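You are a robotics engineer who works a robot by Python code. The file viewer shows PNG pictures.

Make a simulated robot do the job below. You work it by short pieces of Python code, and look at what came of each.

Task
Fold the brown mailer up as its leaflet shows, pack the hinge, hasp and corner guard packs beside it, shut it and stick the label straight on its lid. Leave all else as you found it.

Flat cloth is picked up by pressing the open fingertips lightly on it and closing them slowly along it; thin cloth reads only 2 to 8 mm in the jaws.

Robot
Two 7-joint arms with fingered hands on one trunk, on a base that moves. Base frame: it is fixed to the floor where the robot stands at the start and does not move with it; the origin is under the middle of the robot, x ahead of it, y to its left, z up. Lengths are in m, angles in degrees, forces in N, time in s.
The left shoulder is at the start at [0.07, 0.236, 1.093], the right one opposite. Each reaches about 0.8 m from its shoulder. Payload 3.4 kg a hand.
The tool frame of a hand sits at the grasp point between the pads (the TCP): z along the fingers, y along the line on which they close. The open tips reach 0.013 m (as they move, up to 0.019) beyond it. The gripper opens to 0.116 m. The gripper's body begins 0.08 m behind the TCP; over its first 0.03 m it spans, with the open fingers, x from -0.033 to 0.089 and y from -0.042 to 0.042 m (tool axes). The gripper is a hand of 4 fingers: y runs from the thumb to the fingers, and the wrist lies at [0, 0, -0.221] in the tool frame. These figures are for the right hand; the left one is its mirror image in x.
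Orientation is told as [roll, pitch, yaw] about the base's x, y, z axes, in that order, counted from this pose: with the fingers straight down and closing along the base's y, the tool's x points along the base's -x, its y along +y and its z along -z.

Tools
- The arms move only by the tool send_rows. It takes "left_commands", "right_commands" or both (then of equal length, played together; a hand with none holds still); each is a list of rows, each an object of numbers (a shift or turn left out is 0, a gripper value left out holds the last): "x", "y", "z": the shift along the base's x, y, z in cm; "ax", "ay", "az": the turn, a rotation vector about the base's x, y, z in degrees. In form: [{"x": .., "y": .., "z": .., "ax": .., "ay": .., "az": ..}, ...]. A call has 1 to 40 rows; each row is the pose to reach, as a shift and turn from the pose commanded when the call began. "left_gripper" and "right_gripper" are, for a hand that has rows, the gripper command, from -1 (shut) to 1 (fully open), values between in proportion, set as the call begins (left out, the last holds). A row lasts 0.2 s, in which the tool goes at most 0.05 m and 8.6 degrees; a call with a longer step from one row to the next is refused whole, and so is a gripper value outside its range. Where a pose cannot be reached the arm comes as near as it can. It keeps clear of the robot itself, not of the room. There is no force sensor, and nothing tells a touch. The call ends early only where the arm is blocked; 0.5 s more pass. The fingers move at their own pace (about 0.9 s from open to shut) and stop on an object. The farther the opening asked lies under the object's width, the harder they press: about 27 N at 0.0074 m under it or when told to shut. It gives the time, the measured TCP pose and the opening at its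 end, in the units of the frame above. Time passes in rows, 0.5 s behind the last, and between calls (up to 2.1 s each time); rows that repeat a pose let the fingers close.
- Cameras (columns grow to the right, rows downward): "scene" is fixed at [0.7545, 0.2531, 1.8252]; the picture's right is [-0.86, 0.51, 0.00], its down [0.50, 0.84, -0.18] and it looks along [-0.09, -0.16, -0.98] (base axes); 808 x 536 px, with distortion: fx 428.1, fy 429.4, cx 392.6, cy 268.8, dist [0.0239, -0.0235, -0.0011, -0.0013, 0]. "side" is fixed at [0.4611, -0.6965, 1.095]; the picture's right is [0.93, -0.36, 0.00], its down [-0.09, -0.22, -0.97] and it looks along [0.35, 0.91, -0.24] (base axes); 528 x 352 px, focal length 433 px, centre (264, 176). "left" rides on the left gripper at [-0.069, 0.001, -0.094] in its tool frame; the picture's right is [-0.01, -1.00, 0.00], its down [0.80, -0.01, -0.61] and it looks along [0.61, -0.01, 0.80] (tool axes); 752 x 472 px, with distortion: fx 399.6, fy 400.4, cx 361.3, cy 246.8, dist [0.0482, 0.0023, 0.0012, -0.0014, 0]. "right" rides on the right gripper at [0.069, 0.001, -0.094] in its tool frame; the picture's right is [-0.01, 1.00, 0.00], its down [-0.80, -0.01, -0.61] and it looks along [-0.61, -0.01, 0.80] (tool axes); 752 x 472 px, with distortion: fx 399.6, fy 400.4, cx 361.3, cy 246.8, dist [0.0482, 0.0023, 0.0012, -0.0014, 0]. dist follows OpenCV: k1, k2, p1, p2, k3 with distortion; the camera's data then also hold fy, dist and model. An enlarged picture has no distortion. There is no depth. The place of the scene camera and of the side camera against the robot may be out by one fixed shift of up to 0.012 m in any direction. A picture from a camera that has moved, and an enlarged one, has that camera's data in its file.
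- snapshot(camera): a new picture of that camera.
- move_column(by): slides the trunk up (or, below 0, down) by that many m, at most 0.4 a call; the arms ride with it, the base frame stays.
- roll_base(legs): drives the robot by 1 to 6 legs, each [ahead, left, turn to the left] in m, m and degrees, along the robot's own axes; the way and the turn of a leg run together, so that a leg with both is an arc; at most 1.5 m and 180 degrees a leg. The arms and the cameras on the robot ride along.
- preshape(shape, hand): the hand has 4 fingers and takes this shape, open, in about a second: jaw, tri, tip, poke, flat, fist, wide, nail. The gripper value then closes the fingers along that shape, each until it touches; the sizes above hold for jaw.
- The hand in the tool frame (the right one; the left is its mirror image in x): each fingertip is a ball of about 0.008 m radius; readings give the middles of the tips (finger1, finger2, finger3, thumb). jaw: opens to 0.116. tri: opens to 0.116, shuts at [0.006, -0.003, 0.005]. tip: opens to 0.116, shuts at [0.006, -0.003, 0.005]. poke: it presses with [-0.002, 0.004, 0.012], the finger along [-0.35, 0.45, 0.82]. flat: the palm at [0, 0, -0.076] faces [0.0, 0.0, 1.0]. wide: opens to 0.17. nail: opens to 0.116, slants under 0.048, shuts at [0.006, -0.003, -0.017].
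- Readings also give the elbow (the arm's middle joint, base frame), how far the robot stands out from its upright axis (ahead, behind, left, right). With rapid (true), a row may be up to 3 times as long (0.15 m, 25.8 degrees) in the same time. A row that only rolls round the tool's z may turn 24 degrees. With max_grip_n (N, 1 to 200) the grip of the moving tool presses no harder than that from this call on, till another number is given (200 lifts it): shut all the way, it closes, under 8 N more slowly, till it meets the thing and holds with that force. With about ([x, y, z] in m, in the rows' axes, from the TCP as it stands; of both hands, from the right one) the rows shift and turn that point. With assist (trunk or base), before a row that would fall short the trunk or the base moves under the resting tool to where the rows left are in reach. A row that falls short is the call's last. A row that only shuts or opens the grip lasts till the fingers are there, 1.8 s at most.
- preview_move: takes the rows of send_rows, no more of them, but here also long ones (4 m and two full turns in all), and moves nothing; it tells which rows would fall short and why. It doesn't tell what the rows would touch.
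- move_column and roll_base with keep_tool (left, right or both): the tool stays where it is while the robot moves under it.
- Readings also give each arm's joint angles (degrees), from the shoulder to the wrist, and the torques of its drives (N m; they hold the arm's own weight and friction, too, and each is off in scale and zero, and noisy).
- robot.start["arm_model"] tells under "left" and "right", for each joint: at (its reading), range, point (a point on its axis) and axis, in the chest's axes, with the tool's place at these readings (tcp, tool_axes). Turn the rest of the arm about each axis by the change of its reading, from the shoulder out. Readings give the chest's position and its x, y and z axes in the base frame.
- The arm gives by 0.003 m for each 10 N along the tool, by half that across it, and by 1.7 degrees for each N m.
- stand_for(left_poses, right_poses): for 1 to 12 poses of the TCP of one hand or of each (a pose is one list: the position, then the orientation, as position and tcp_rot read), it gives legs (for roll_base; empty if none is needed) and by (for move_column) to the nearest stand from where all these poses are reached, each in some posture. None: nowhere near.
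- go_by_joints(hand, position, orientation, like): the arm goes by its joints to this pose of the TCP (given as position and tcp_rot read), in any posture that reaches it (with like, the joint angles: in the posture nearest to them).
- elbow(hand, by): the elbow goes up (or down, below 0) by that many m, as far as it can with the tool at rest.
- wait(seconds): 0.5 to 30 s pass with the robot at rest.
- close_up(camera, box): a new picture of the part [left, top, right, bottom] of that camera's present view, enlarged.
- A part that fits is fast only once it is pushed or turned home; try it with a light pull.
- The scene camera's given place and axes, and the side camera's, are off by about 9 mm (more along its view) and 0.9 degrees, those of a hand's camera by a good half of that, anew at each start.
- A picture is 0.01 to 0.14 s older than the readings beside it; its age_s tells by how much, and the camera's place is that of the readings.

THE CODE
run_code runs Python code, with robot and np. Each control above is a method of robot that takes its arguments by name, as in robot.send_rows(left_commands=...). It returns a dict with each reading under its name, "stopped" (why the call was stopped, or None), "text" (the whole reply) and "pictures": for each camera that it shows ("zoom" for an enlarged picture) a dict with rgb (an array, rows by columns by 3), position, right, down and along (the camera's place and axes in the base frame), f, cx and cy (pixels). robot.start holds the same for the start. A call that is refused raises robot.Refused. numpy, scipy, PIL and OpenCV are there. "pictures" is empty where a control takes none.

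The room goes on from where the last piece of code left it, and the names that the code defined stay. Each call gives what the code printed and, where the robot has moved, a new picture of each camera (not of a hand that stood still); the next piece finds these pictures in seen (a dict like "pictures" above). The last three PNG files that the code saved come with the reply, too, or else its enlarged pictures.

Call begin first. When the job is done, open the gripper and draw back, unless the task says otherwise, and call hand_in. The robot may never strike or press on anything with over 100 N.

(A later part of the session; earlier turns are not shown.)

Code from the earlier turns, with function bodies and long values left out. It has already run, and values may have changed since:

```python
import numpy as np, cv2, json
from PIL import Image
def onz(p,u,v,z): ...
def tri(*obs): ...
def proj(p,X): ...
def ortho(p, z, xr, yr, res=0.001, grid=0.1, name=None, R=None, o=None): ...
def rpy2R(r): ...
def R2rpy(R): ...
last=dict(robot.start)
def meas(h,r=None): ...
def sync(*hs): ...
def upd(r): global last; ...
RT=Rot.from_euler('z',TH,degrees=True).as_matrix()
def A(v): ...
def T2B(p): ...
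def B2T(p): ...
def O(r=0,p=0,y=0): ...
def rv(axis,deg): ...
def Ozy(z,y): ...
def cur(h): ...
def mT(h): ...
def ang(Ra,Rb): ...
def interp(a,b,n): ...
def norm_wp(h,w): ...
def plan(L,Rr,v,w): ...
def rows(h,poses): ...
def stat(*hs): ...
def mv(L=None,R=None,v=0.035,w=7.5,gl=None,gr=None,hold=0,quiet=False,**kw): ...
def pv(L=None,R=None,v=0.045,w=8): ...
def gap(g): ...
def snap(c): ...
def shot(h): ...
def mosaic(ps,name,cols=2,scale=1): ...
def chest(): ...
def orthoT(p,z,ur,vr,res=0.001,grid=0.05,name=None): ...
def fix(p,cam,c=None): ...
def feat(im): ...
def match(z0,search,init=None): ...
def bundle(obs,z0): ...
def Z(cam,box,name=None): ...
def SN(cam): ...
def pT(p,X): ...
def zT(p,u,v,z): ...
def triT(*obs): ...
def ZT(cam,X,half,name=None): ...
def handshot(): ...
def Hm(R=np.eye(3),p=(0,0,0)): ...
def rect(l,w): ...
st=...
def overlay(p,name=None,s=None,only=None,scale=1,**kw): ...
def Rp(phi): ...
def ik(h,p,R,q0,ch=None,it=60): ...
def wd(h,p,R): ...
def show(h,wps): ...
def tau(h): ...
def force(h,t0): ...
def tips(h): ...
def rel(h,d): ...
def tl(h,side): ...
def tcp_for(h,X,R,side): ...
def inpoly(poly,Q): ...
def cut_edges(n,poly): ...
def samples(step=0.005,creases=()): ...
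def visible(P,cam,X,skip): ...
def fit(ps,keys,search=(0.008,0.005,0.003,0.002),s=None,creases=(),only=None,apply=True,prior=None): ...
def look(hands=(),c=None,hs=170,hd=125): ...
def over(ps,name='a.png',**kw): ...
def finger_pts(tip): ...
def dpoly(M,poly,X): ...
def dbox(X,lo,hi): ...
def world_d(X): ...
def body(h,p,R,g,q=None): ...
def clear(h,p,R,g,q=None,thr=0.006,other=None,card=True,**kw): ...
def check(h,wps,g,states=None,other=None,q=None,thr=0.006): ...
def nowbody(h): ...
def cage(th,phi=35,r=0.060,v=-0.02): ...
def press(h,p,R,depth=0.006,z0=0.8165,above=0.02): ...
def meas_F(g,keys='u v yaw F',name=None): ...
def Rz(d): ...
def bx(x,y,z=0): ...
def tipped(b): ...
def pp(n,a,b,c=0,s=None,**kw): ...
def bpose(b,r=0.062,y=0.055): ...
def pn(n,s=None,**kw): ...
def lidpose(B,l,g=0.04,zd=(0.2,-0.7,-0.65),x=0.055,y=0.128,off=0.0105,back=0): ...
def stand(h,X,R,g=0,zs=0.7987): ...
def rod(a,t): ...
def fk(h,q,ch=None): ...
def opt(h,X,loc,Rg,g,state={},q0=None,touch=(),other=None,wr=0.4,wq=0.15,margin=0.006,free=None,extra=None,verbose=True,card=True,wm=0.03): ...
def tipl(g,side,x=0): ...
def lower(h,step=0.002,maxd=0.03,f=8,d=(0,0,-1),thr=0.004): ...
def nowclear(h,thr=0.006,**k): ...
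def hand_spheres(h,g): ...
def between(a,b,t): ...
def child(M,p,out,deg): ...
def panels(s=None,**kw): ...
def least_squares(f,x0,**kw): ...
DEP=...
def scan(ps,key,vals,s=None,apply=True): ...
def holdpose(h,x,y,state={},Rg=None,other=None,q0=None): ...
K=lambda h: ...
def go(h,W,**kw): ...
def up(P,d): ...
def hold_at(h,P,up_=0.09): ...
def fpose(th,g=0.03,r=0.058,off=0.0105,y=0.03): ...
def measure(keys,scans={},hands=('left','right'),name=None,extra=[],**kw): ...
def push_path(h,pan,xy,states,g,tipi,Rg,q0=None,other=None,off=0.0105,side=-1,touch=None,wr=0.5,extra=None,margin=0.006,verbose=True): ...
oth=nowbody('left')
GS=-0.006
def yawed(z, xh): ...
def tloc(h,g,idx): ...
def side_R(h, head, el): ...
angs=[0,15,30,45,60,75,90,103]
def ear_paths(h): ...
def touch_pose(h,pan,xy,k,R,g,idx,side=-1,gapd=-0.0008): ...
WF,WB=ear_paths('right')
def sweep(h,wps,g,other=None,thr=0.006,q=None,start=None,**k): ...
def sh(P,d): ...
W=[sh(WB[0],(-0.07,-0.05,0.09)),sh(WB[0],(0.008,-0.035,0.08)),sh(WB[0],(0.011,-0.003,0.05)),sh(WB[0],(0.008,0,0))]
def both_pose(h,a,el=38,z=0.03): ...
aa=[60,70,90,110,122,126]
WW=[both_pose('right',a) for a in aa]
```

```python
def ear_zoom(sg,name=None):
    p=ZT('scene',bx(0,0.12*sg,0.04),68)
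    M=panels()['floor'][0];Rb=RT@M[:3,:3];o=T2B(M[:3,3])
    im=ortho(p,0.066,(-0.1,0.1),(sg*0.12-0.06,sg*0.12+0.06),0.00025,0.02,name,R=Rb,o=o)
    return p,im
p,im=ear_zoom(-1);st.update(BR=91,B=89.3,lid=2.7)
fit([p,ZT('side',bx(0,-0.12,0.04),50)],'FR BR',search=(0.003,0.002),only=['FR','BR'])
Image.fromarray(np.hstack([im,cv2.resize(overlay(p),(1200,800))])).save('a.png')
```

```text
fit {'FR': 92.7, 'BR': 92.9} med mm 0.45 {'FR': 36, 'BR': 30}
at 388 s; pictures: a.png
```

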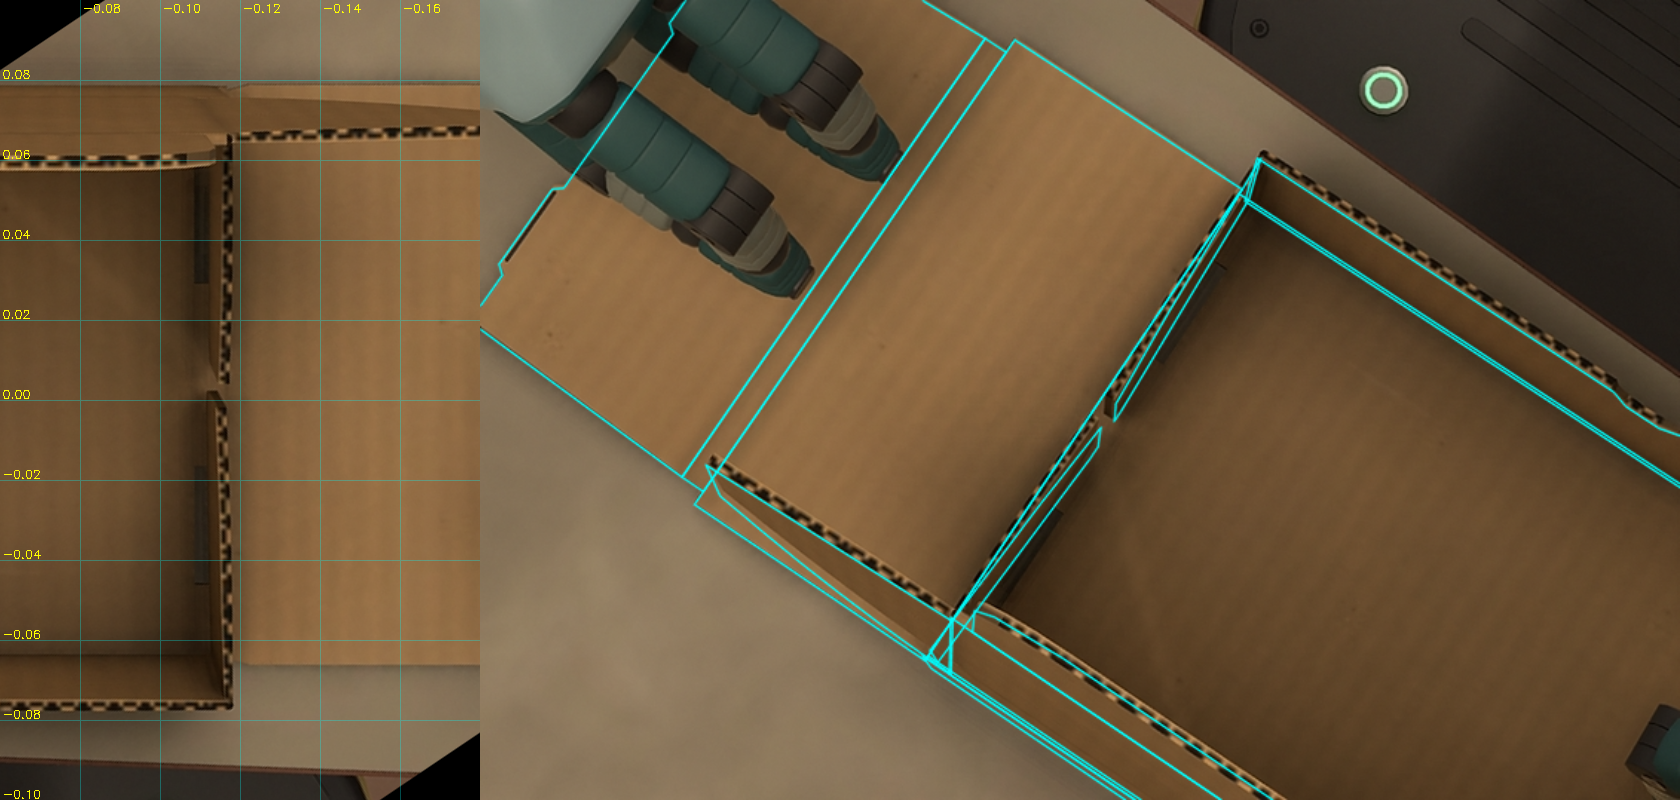

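```python
st.update(FR=91,BR=91,hz=1.0,z=0.7975)
mv(R=((0.60,-0.30,0.95),side_R('right',80,65)),quiet=True)
mv(L=rel('left',(0,0,0.004)),quiet=True,hold=1);stat('left')
mv(L=rel('left',(-0.02,-0.02,0)),v=0.005);st['u']-=0.02;st['v']-=0.02
ps=look(['right'],hs=200)
for k,w in (('u',0.022),('v',0.022)):
    DEP[k]=['F','SR','IR','IL','SL','T','WR','FL'];scan(ps,k,st[k]+np.arange(-0.004,w,0.001))
fit(ps,'u v yaw',search=(0.006,0.004,0.002));over(ps)
```

```text
left p [0.6906 0.0968 0.8158] rpy [  16.5    3.6 -176.4] err mm [1.5 0.4 3.7] deg 0.6 gap 0.0 q [53.6, 45.8, -86.5, 111.0, 59.9, -61.5, -19.9]
left p [0.6719 0.0778 0.8161] rpy [  16.5    3.8 -176.2] err mm [2.8 1.3 4. ] deg 0.4 gap 0.0 q [52.4, 43.7, -87.3, 113.8, 55.6, -63.2, -14.5]
scan u 0.6779219522714438 score 120.0 next 0.6569219522714438 0.0
scan v 0.015153889372961648 score 164.8 next -0.0048461106270383525 0.0
fit {'u': 0.6775, 'v': 0.0152, 'yaw': 2.4} med mm 0.64 {'floor': 27, 'F': 92, 'FL': 21, 'SL': 29, 'RL': 2, 'IL': 51, 'SR': 75, 'RR': 5, 'IR': 132, 'WR': 9, 'T': 56, 'FR': 41, 'BL': 14, 'BR': 33, 'WL': 19}
at 392 s; pictures: scene, right, left, side, a.png
```

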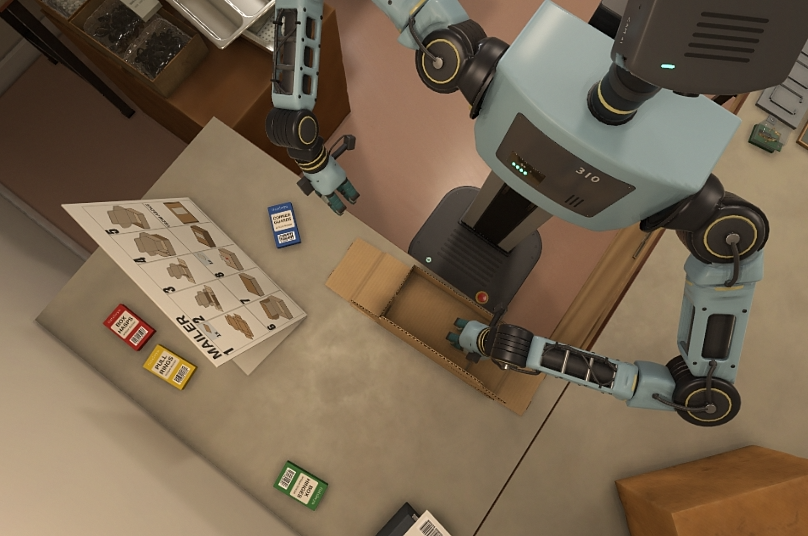

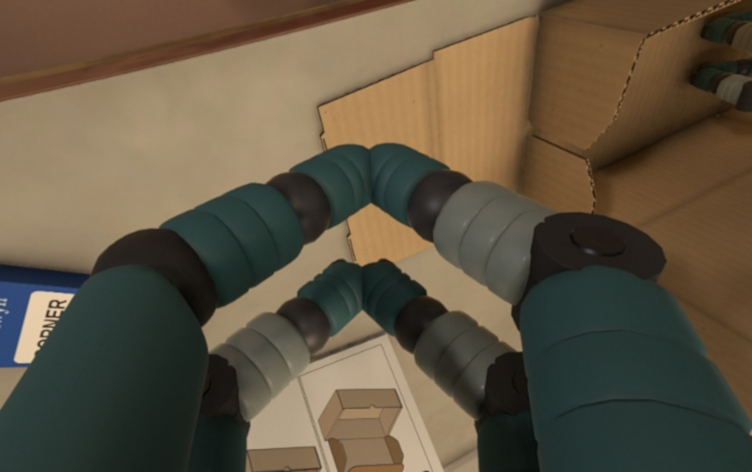

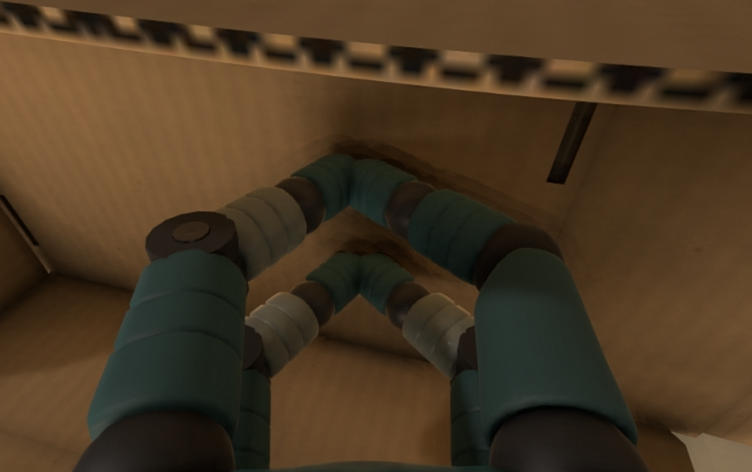

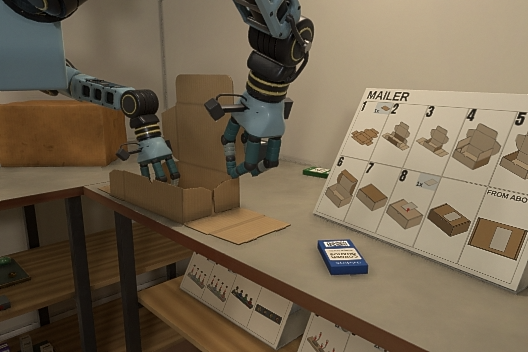

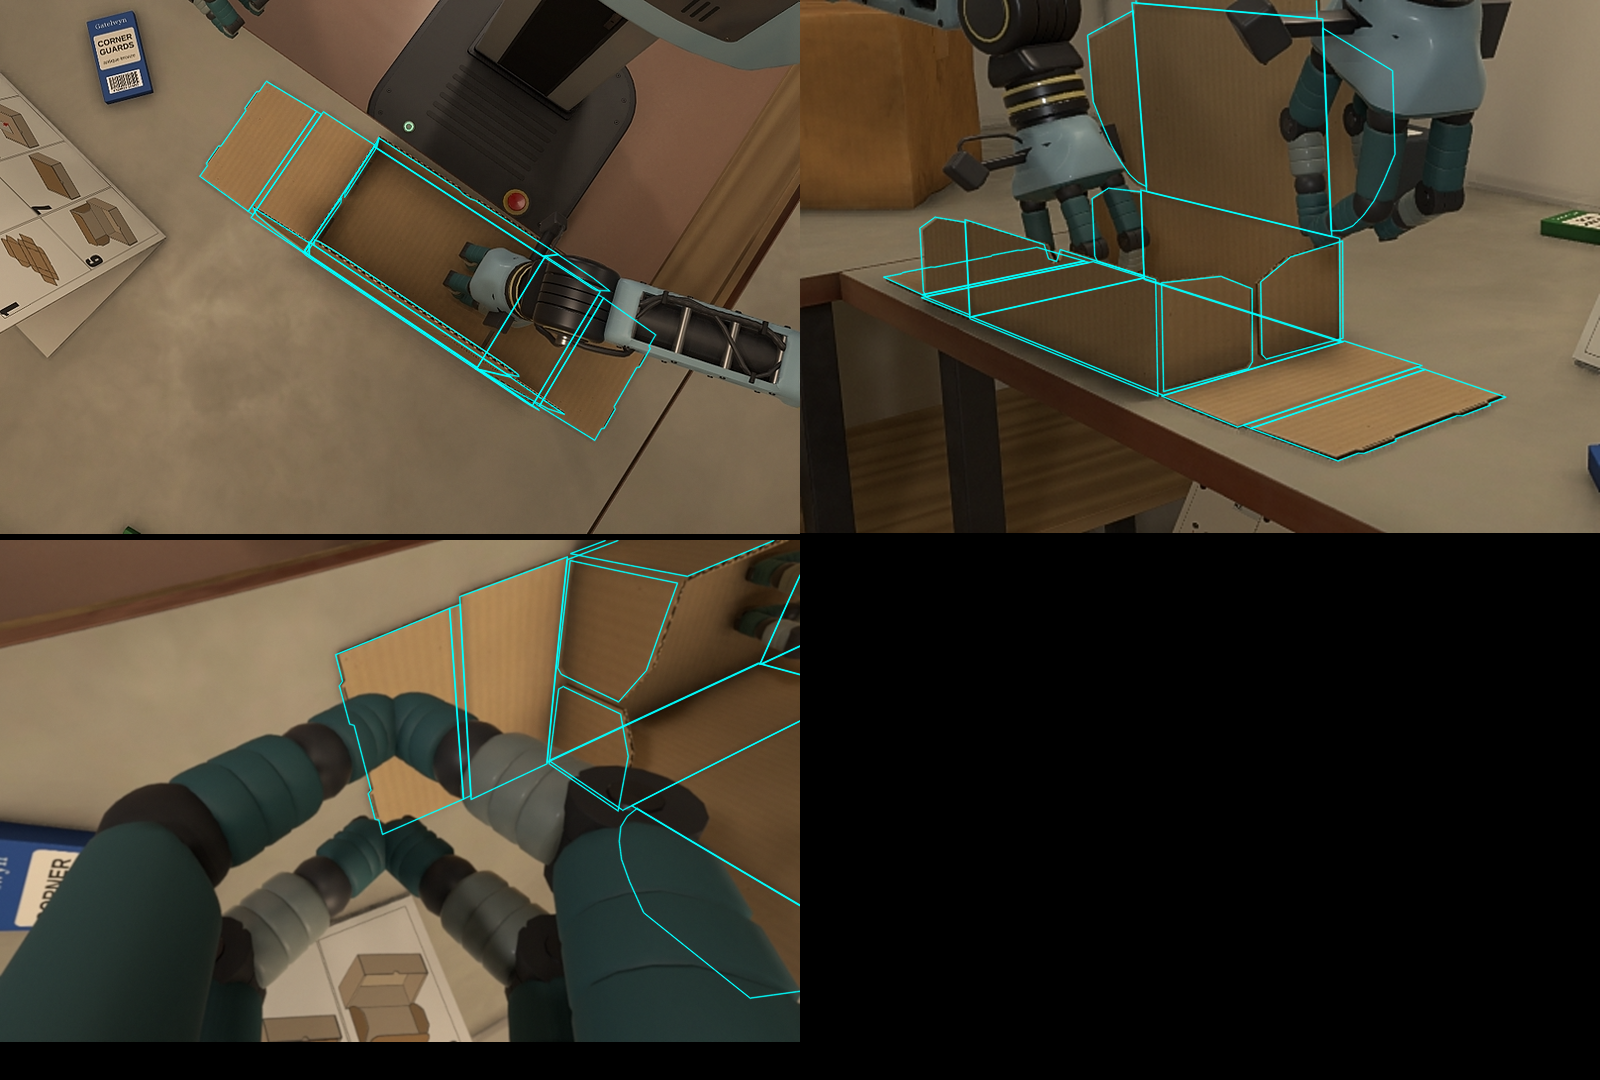

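```python
W=[rel('left',(0.005,0.01,0.04)),rel('left',(0.0,0.05,0.13)),((0.62,0.25,0.98),O(0,0,180))];sweep('left',W,GS,thr=0.003);mv(L=W,v=0.02,quiet=True)
def fpinch(y=0.035,r=0.056,phi=80):
    R=Rz(st['yaw'])@Rp(phi);return (pp('F',r,y,0)-R@A([0,0,0.005]),R)
P_=fpinch();W=[((0.60,-0.15,0.96),O(0,0,45)),sh(P_,(-0.008,0,0.06)),P_];sweep('right',W,0.03,nowbody('left'));pv(R=W)
mv(R=W[:2],gr=gap(0.03),quiet=True);mv(R=P_,v=0.015,quiet=True);mv(gr=-1,hold=4,max_grip_n=12)
def slide_box(h,du,dv,dyaw,lift=0.0,**kw):
    p,R=cur(h);c=A([st['u'],st['v'],st['z']]);Q=Rz(dyaw)
    go(h,[(c+Q@(p-c)+A([du,dv,lift]),Q@R)],v=0.008,w=2,hold=1,**kw);st['u']+=du;st['v']+=dv;st['yaw']+=dyaw
slide_box('right',-0.052,-0.05,-2.4)
mv(gr=gap(0.03),hold=3,quiet=True)
for k in 'uv': DEP[k]=['SR','IR','IL','SL','T','WR']
ps=look(['left','right'],hs=200);scan(ps,'u',st['u']+np.arange(-0.006,0.012,0.001));fit(ps,'u v yaw F B',search=(0.008,0.005,0.003,0.002));over(ps)
```

```text
sweep left [] q [ 69.  77. -75. 139.  83. -90. -28.]
sweep right [] q [ 50.  27. -88. 124.  41. -95. -89.]
every row is in reach
right fingertips at the last pose, as now bent (base frame): [[0.567, 0.196, 0.854], [0.553, 0.231, 0.855], [0.561, 0.235, 0.856], [0.575, 0.199, 0.857]]
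right p [ 0.6053 -0.0228  0.8591] rpy [-10.    0.1  92.5] err mm [ 2.   0.2 -0.3] deg 0.1 gap 0.0 q [53.2, 27.9, -90.9, 124.6, 42.9, -93.9, -87.4]
right p [ 0.5488 -0.0703  0.8596] rpy [-9.8  0.1 90.1] err mm [-0.9 -0.5  0.2] deg 0.2 gap 0.0 q [49.8, 38.2, -95.6, 138.2, 36.5, -95.5, -80.7]
scan u 0.6265276642705195 score 83.4 next 0.6195276642705195 0.0
fit {'u': 0.6298, 'v': -0.037, 'yaw': -1.1, 'F': 87.5, 'B': 88.2} med mm 0.69 {'floor': 43, 'F': 56, 'FR': 50, 'FL': 53, 'BR': 54, 'SL': 52, 'RL': 4, 'IL': 67, 'SR': 59, 'RR': 3, 'IR': 94, 'WL': 68, 'WR': 45, 'T': 49, 'BL': 21}
at 407 s; pictures: scene, right, left, side, a.png
```

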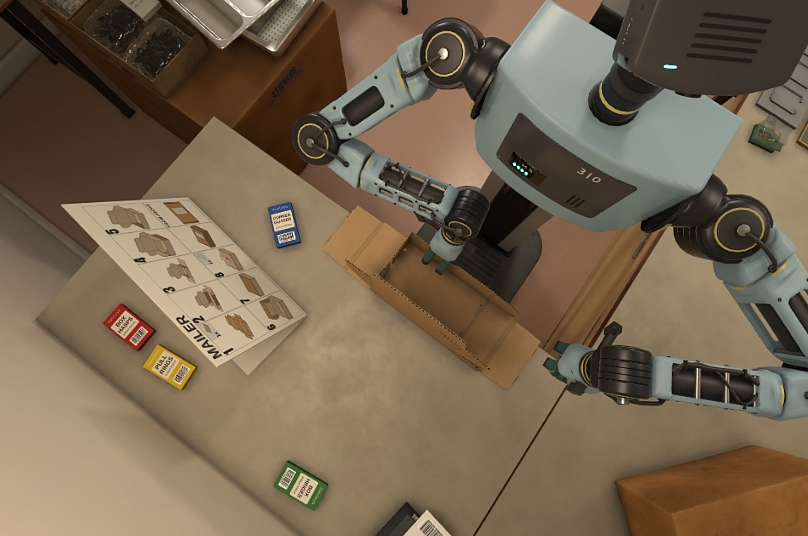

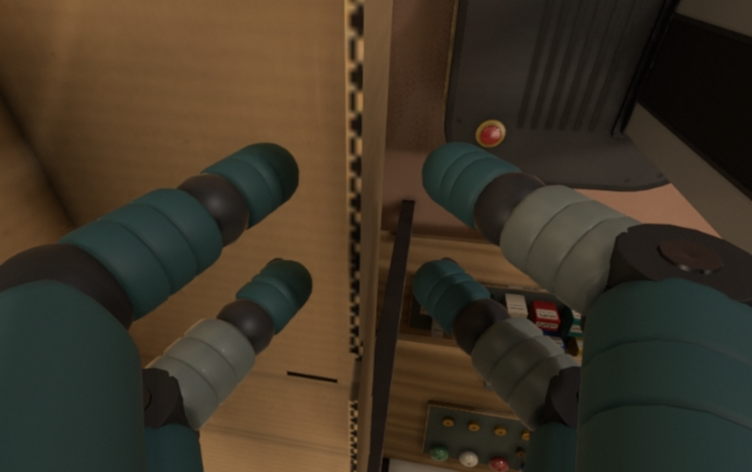

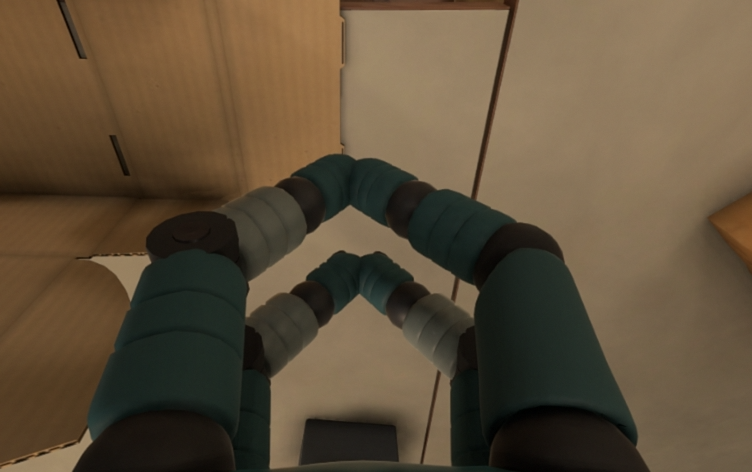

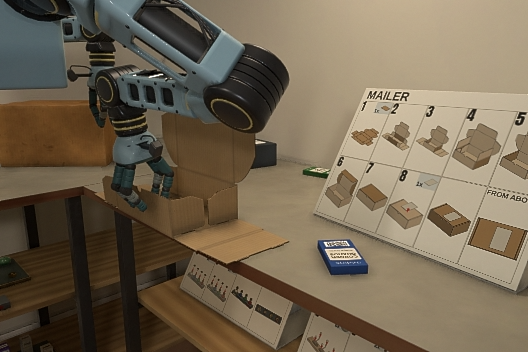

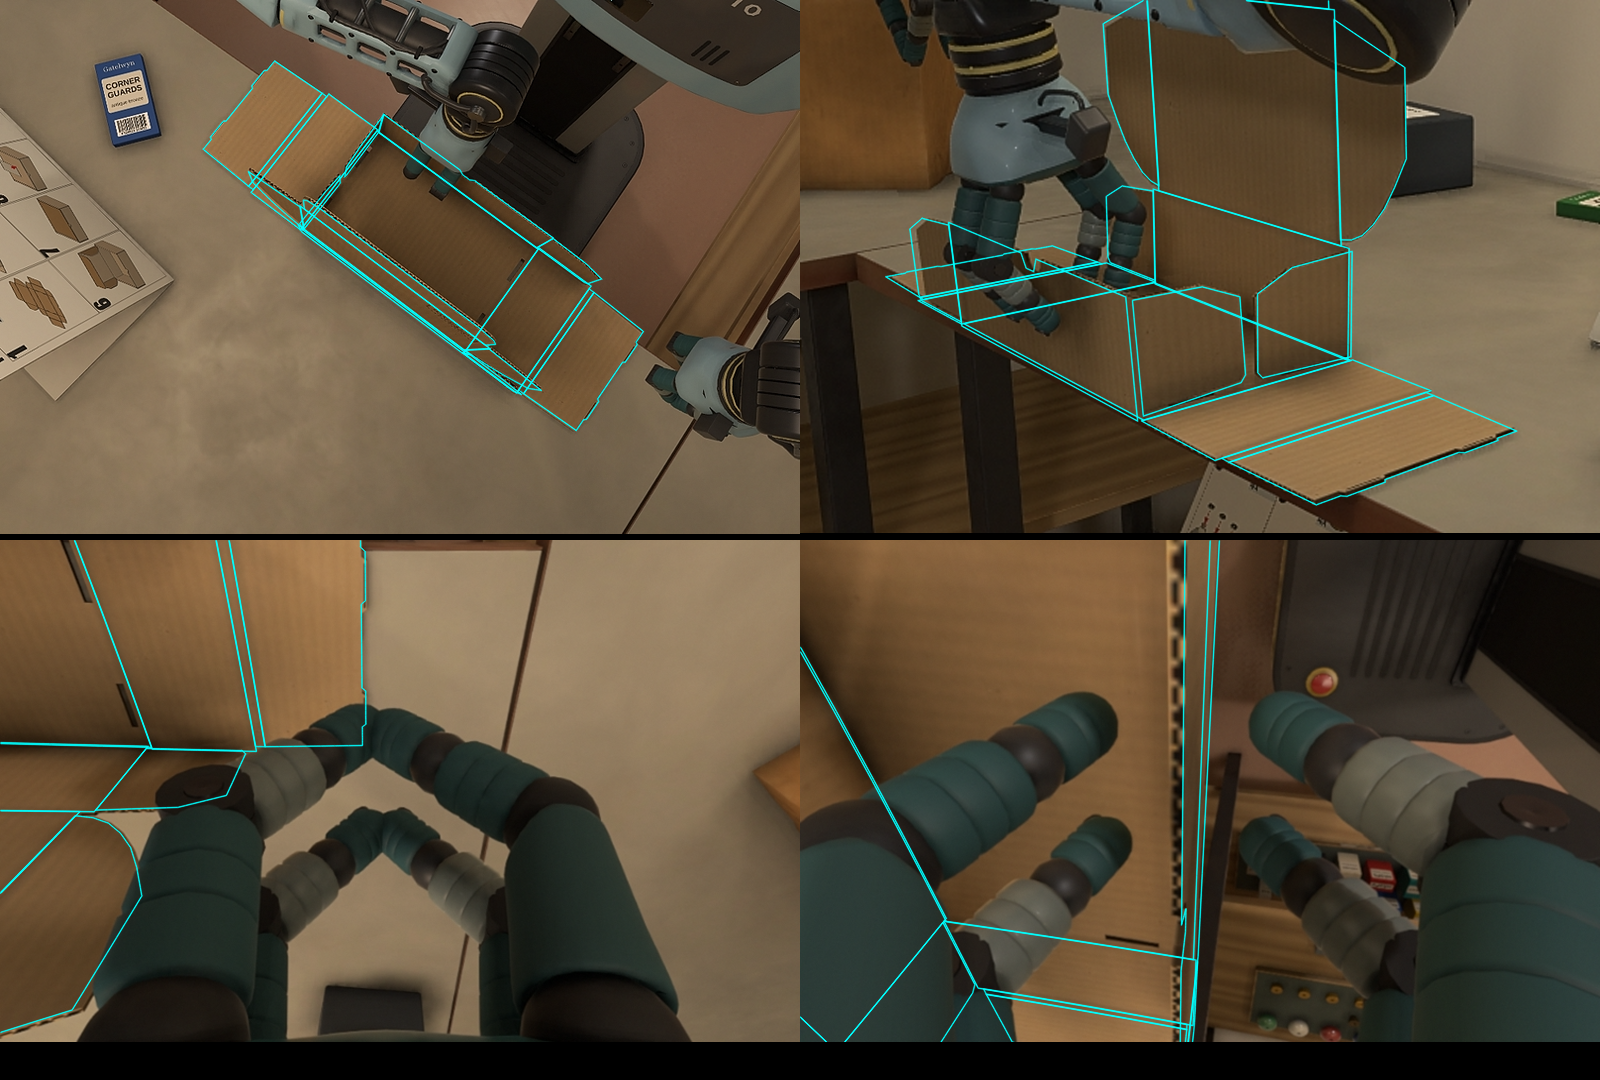

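```python
mv(R=[rel('right',(0,0,0.05)),((0.58,-0.09,0.95),O(0,0,45))],v=0.025,quiet=True)
mv(L=rel('left',(0,0,0.02)),quiet=True)
upd(robot.roll_base(legs=[[-0.075,-0.04,0]]));sync();print(B2T(list(last['robot x, y, heading'][:2])+[0]),last['chest position'])
Hr,qHr=holdpose('right',0.005,-0.03,dict(FL=122,BL=122),Rg=Ozy((0.1,0.22,-0.95),(0,1,0.2)))
hold_at('right',Hr,0.11)
oth=nowbody('right')
WF,WB=ear_paths('left')
W=[((0.53,0.17,0.95),O(-20,0,150)),sh(WF[0],(-0.015,0,0.05)),sh(WF[0],(-0.012,0,0))]
q=sweep('left',W,GS,oth)
q=check('left',WF,GS,[dict(FL=a) for a in angs],other=oth,q=q)
q=check('left',WB,GS,[dict(BL=a,FL=70) for a in angs],other=oth,q=q)
```

```text
[ 0.2242 -0.0297  0.    ] [0.2198, 0.0612, 1.2311]
r [ 0.634 -0.069  0.815] z [ 0.06  0.29 -0.95] y [-0.05  0.96  0.29] [ 55  35 -87 102  61 -62 -24] c7 miss 0 ['nail3-table:-2', 'nail3-floor:-3']
0 [ 0.634 -0.069  0.925] d 0.365 [ 51  35 -66 114  64 -84 -23]  []
1 [ 0.634 -0.069  0.823] d 0.404 [ 44  34 -72 103  55 -71 -29]  ['nail3-floor:3']
lowered 4 at [ 0.6336 -0.07    0.8172] lag 4.9 F [-0.5 -5.2 17.4]
sweep left [(np.float64(-2.2884075980449636), 'IK wp1')] q [  55.   83. -114.  127.  109.   -6.  -70.]
0 [0.525 0.134 0.831] d 0.318 [  56   82 -112  125  110   -7  -70]  ['mid1-FL:-1']
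1 [0.539 0.137 0.832] d 0.338 [  54   80 -106  120  122  -16  -83]  ['mid1-FL:-1']
2 [0.554 0.136 0.833] d 0.358 [  55   77 -103  115  126  -24  -88]  ['mid1-FL:-1']
3 [0.567 0.132 0.833] d 0.377 [  56   73 -101  110  127  -31  -91]  ['tip1-FL:-1']
4 [0.578 0.125 0.834] d 0.396 [  58   68 -100  105  128  -38  -93]  ['nail1-FL:-1']
5 [0.587 0.116 0.834] d 0.413 [ 59  64 -99 101 128 -44 -96]  ['nail1-FL:-1']
6 [0.593 0.104 0.834] d 0.429 [ 61  59 -99  96 128 -49 -98]  ['nail1-FL:-1']
7 [0.595 0.094 0.834] d 0.441 [ 62  55 -98  93 128 -53 -99]  ['nail1-FL:-1']
0 [0.74  0.135 0.831] d 0.55 [  63   35  -92   48  137  -69 -109]  ['mid0-BL:-1']
1 [0.726 0.138 0.832] d 0.528 [  62   42  -92   60  137  -62 -104]  ['mid0-BL:-1']
2 [0.711 0.137 0.832] d 0.505 [  61   48  -93   70  136  -55 -100]  ['mid0-BL:-1']
3 [0.698 0.132 0.833] d 0.482 [ 61  53 -94  79 135 -47 -95]  ['tip0-BL:-1']
4 [0.686 0.125 0.833] d 0.461 [ 60  56 -96  86 134 -40 -90]  ['nail0-BL:-1']
5 [0.677 0.115 0.833] d 0.442 [ 61  58 -98  92 131 -33 -84]  ['nail0-BL:-1']
6 [0.67  0.103 0.834] d 0.425 [  62   59 -101   97  127  -26  -77]  ['nail0-BL:-1']
7 [0.668 0.092 0.834] d 0.413 [  65   59 -105  101  123  -20  -69]  ['nail0-BL:-1']
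at 418 s; pictures: scene, right, left, side
```

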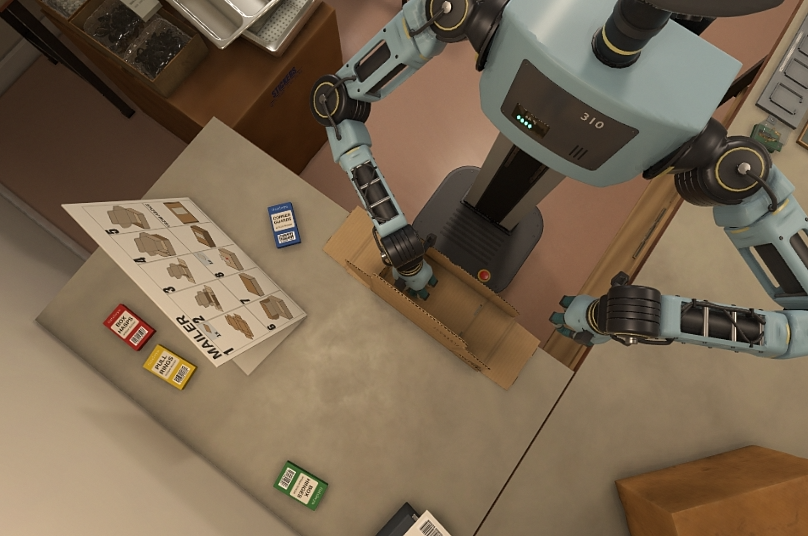

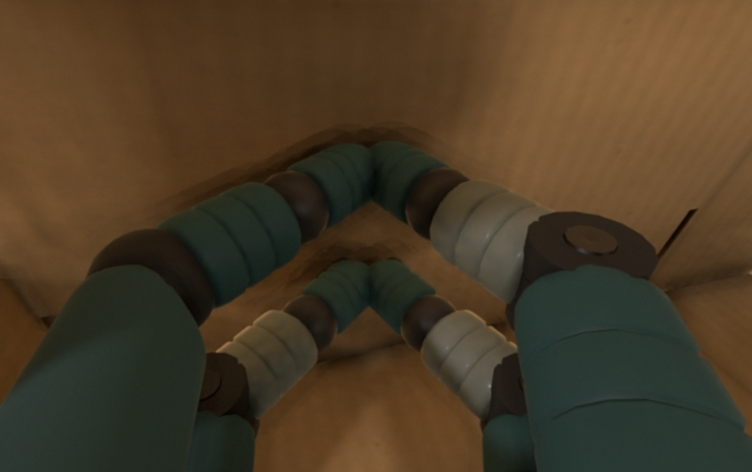

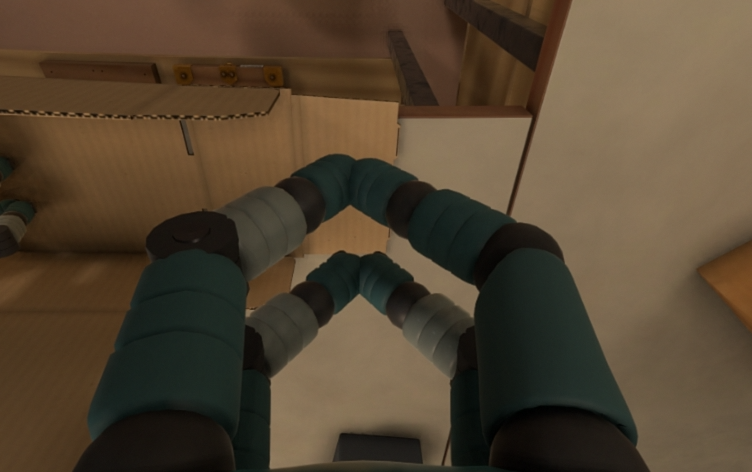

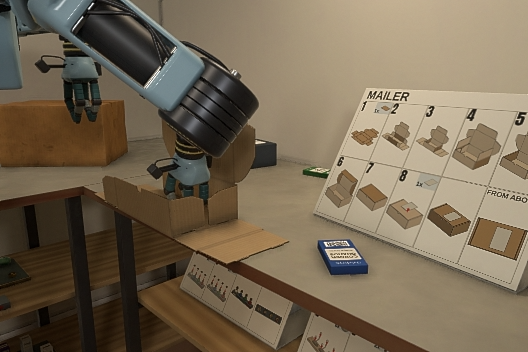

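```python
W=[((0.54,0.17,0.92),O(-20,0,150)),sh(WF[0],(-0.015,0.005,0.03)),sh(WF[0],(-0.012,0,0))]
sweep('left',W,GS,oth);r=pv(L=W+WF)
assert 'every row' in r['text']
mv(L=W[0],quiet=True);mv(L=W[1:],v=0.02,quiet=True)
mv(L=WF,v=0.008,hold=8,quiet=True)
mv(L=[sh(WF[-1],(0,0.035,0)),sh(WF[-1],(0,0.06,0.04))],v=0.015,quiet=True)
measure('u v yaw F FL',{'FL':(50,95)},['left'],'b.png')
W=[sh(WB[0],(-0.07,0.05,0.09)),sh(WB[0],(0.008,0.035,0.08)),sh(WB[0],(0.011,0.003,0.05)),sh(WB[0],(0.008,0,0))]
sweep('left',W,GS,oth);pv(L=W+WB);
```

```text
sweep left [] q [ 37.  84. -95. 127. 103.  -8. -65.]
every row is in reach
left fingertips at the last pose, as now bent (base frame): [[0.491, 0.309, 0.837], [0.529, 0.313, 0.836], [0.529, 0.32, 0.829], [0.491, 0.317, 0.832]]
scan FL 71.0 score 16.5 next 76.0 14.6
fit {'u': 0.631, 'v': -0.0374, 'yaw': -1.3, 'F': 89.7, 'FL': 69.8} med mm 0.58 {'floor': 23, 'F': 33, 'FR': 38, 'FL': 65, 'BR': 36, 'SL': 56, 'RL': 4, 'IL': 82, 'SR': 53, 'RR': 3, 'IR': 87, 'WL': 46, 'WR': 33, 'T': 54, 'BL': 16}
sweep left [(31.0, 'wrist-carton wp1'), (5.0, 'mid0-BL wp3')] q [  58.   32.  -79.   44.  127.  -74. -107.]
every row is in reach
left fingertips at the last pose, as now bent (base frame): [[0.568, 0.326, 0.836], [0.595, 0.353, 0.836], [0.591, 0.358, 0.828], [0.563, 0.333, 0.832]]
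at 430 s; pictures: scene, left, side, b.png
```

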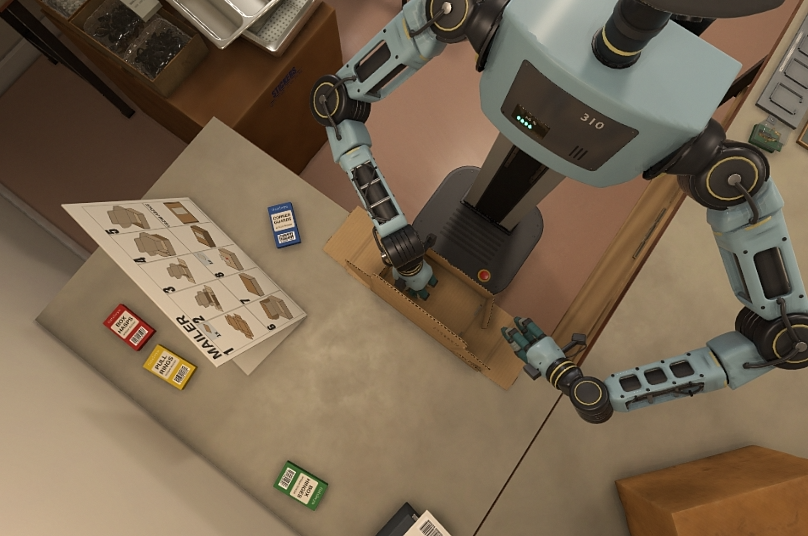

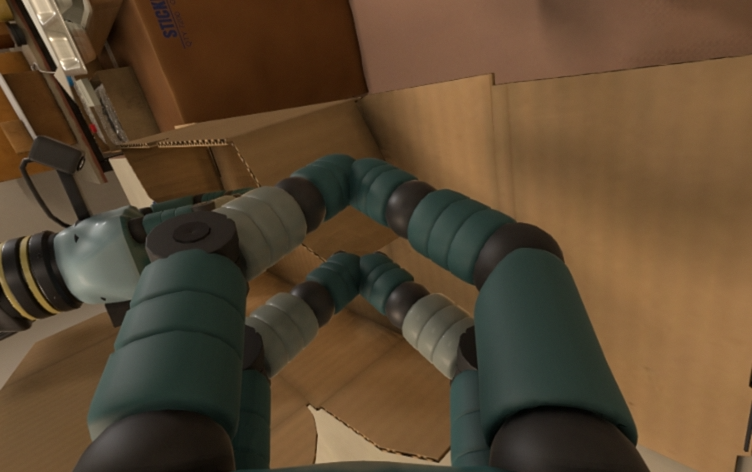

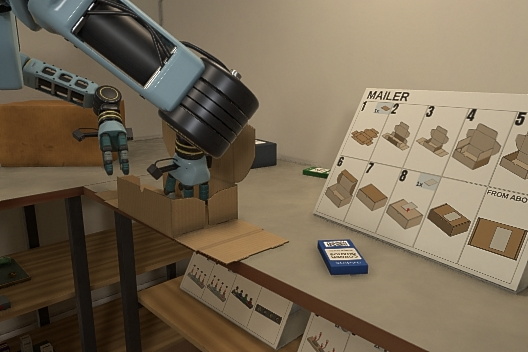

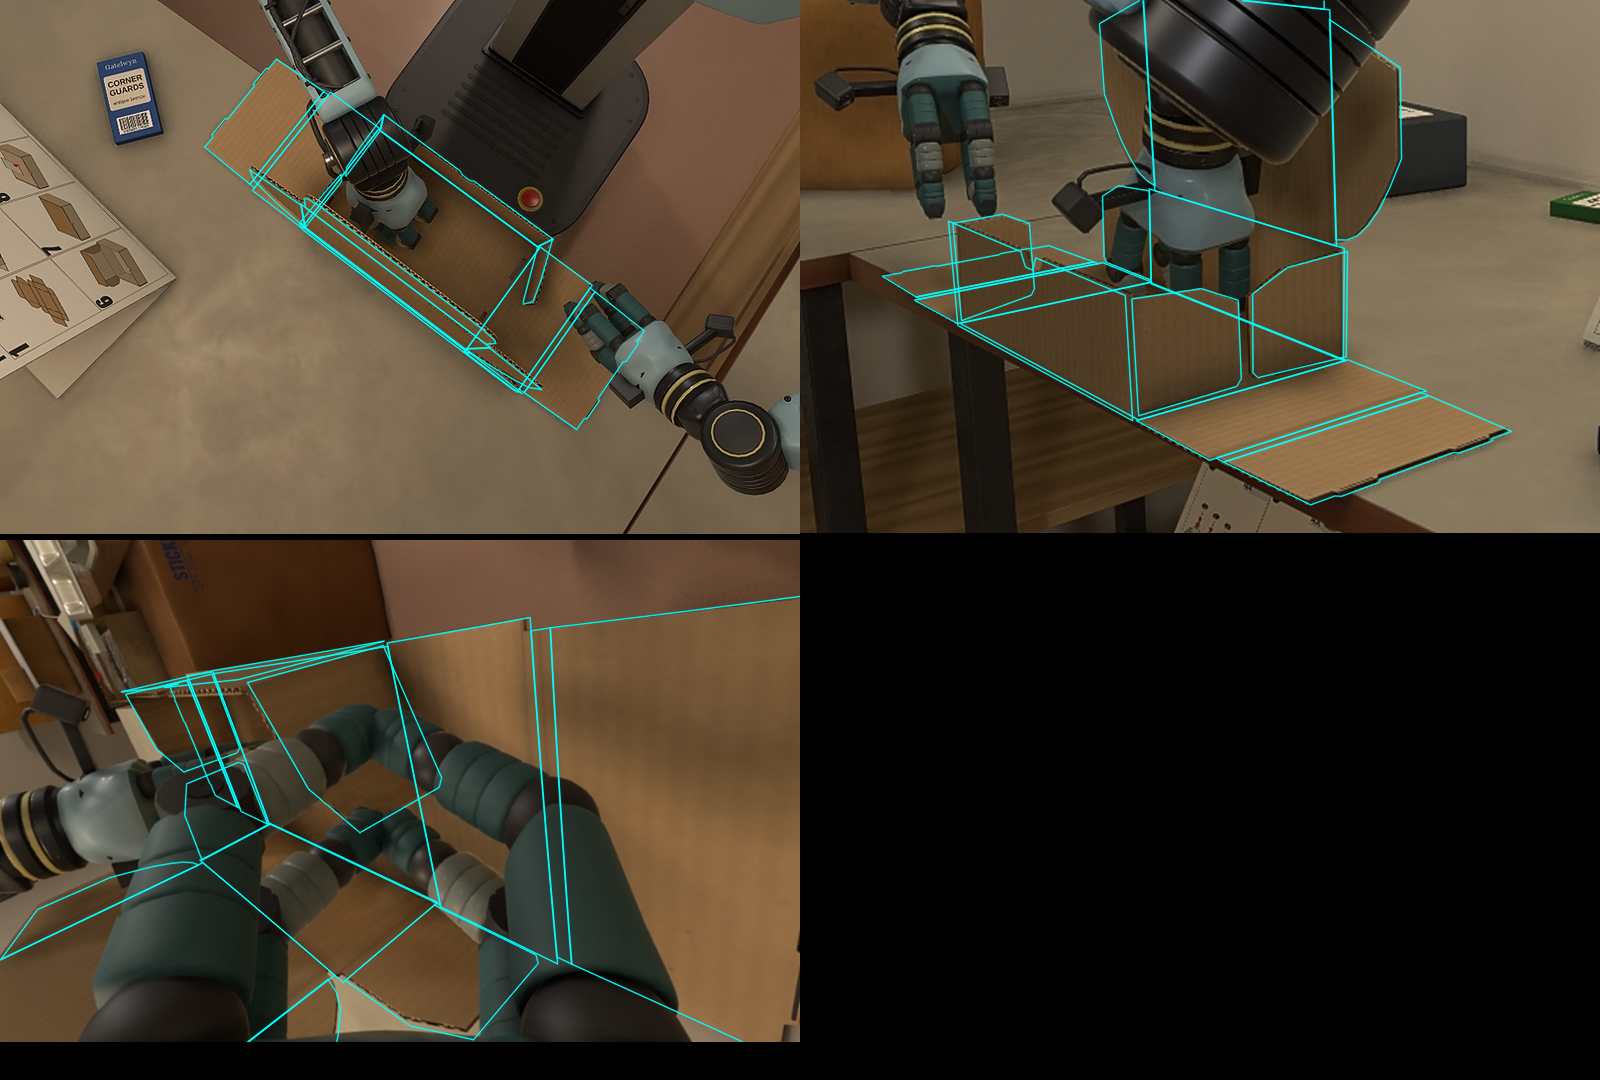

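```python
WF,WB=ear_paths('left')
W=[sh(WB[0],(-0.07,0.05,0.09)),sh(WB[0],(0.008,0.035,0.08)),sh(WB[0],(0.011,0.003,0.05)),sh(WB[0],(0.008,0,0))]
mv(L=W,v=0.02,quiet=True)
mv(L=WB,v=0.008,hold=8,quiet=True)
mv(L=[sh(WB[-1],(0,0.035,0)),sh(WB[-1],(-0.02,0.06,0.02))],v=0.015,quiet=True)
measure('u v yaw F B BL',{'BL':(50,95)},['left'],'b.png')
assert st['BL']>60
mv(L=[sh(both_pose('left',60),(0,0.01,0))],v=0.02,quiet=True)
mv(L=[both_pose('left',a) for a in (70,90,105,116)],v=0.005,quiet=True)
upd(robot.wait(seconds=15))
mv(L=[both_pose('left',a) for a in (100,80)]+[sh(both_pose('left',60),(0,0.04,0.05))],v=0.012,quiet=True)
st.update(FL=91,BL=91)
measure('u v yaw F B lid',{},['left'],'b.png')
p,im=ear_zoom(1);Image.fromarray(np.hstack([im,cv2.resize(overlay(p),(1200,800))])).save('a.png')
```

```text
scan BL 71.0 score 17.2 next 64.0 12.3
fit {'u': 0.6313, 'v': -0.0372, 'yaw': -1.3, 'F': 90.6, 'B': 89.3, 'BL': 70.9} med mm 0.51 {'floor': 18, 'F': 59, 'FR': 28, 'FL': 67, 'BL': 48, 'BR': 37, 'SL': 53, 'RL': 4, 'IL': 69, 'SR': 43, 'RR': 3, 'IR': 88, 'WL': 37, 'WR': 46, 'T': 57}
fit {'u': 0.6314, 'v': -0.0375, 'yaw': -1.4, 'F': 92.0, 'B': 90.5, 'lid': 0.3} med mm 0.53 {'floor': 13, 'F': 69, 'FR': 23, 'FL': 56, 'BL': 36, 'BR': 48, 'SL': 59, 'RL': 4, 'IL': 66, 'SR': 42, 'RR': 3, 'IR': 84, 'WL': 58, 'WR': 82, 'T': 56}
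at 463 s; pictures: scene, left, side, b.png, a.png
```

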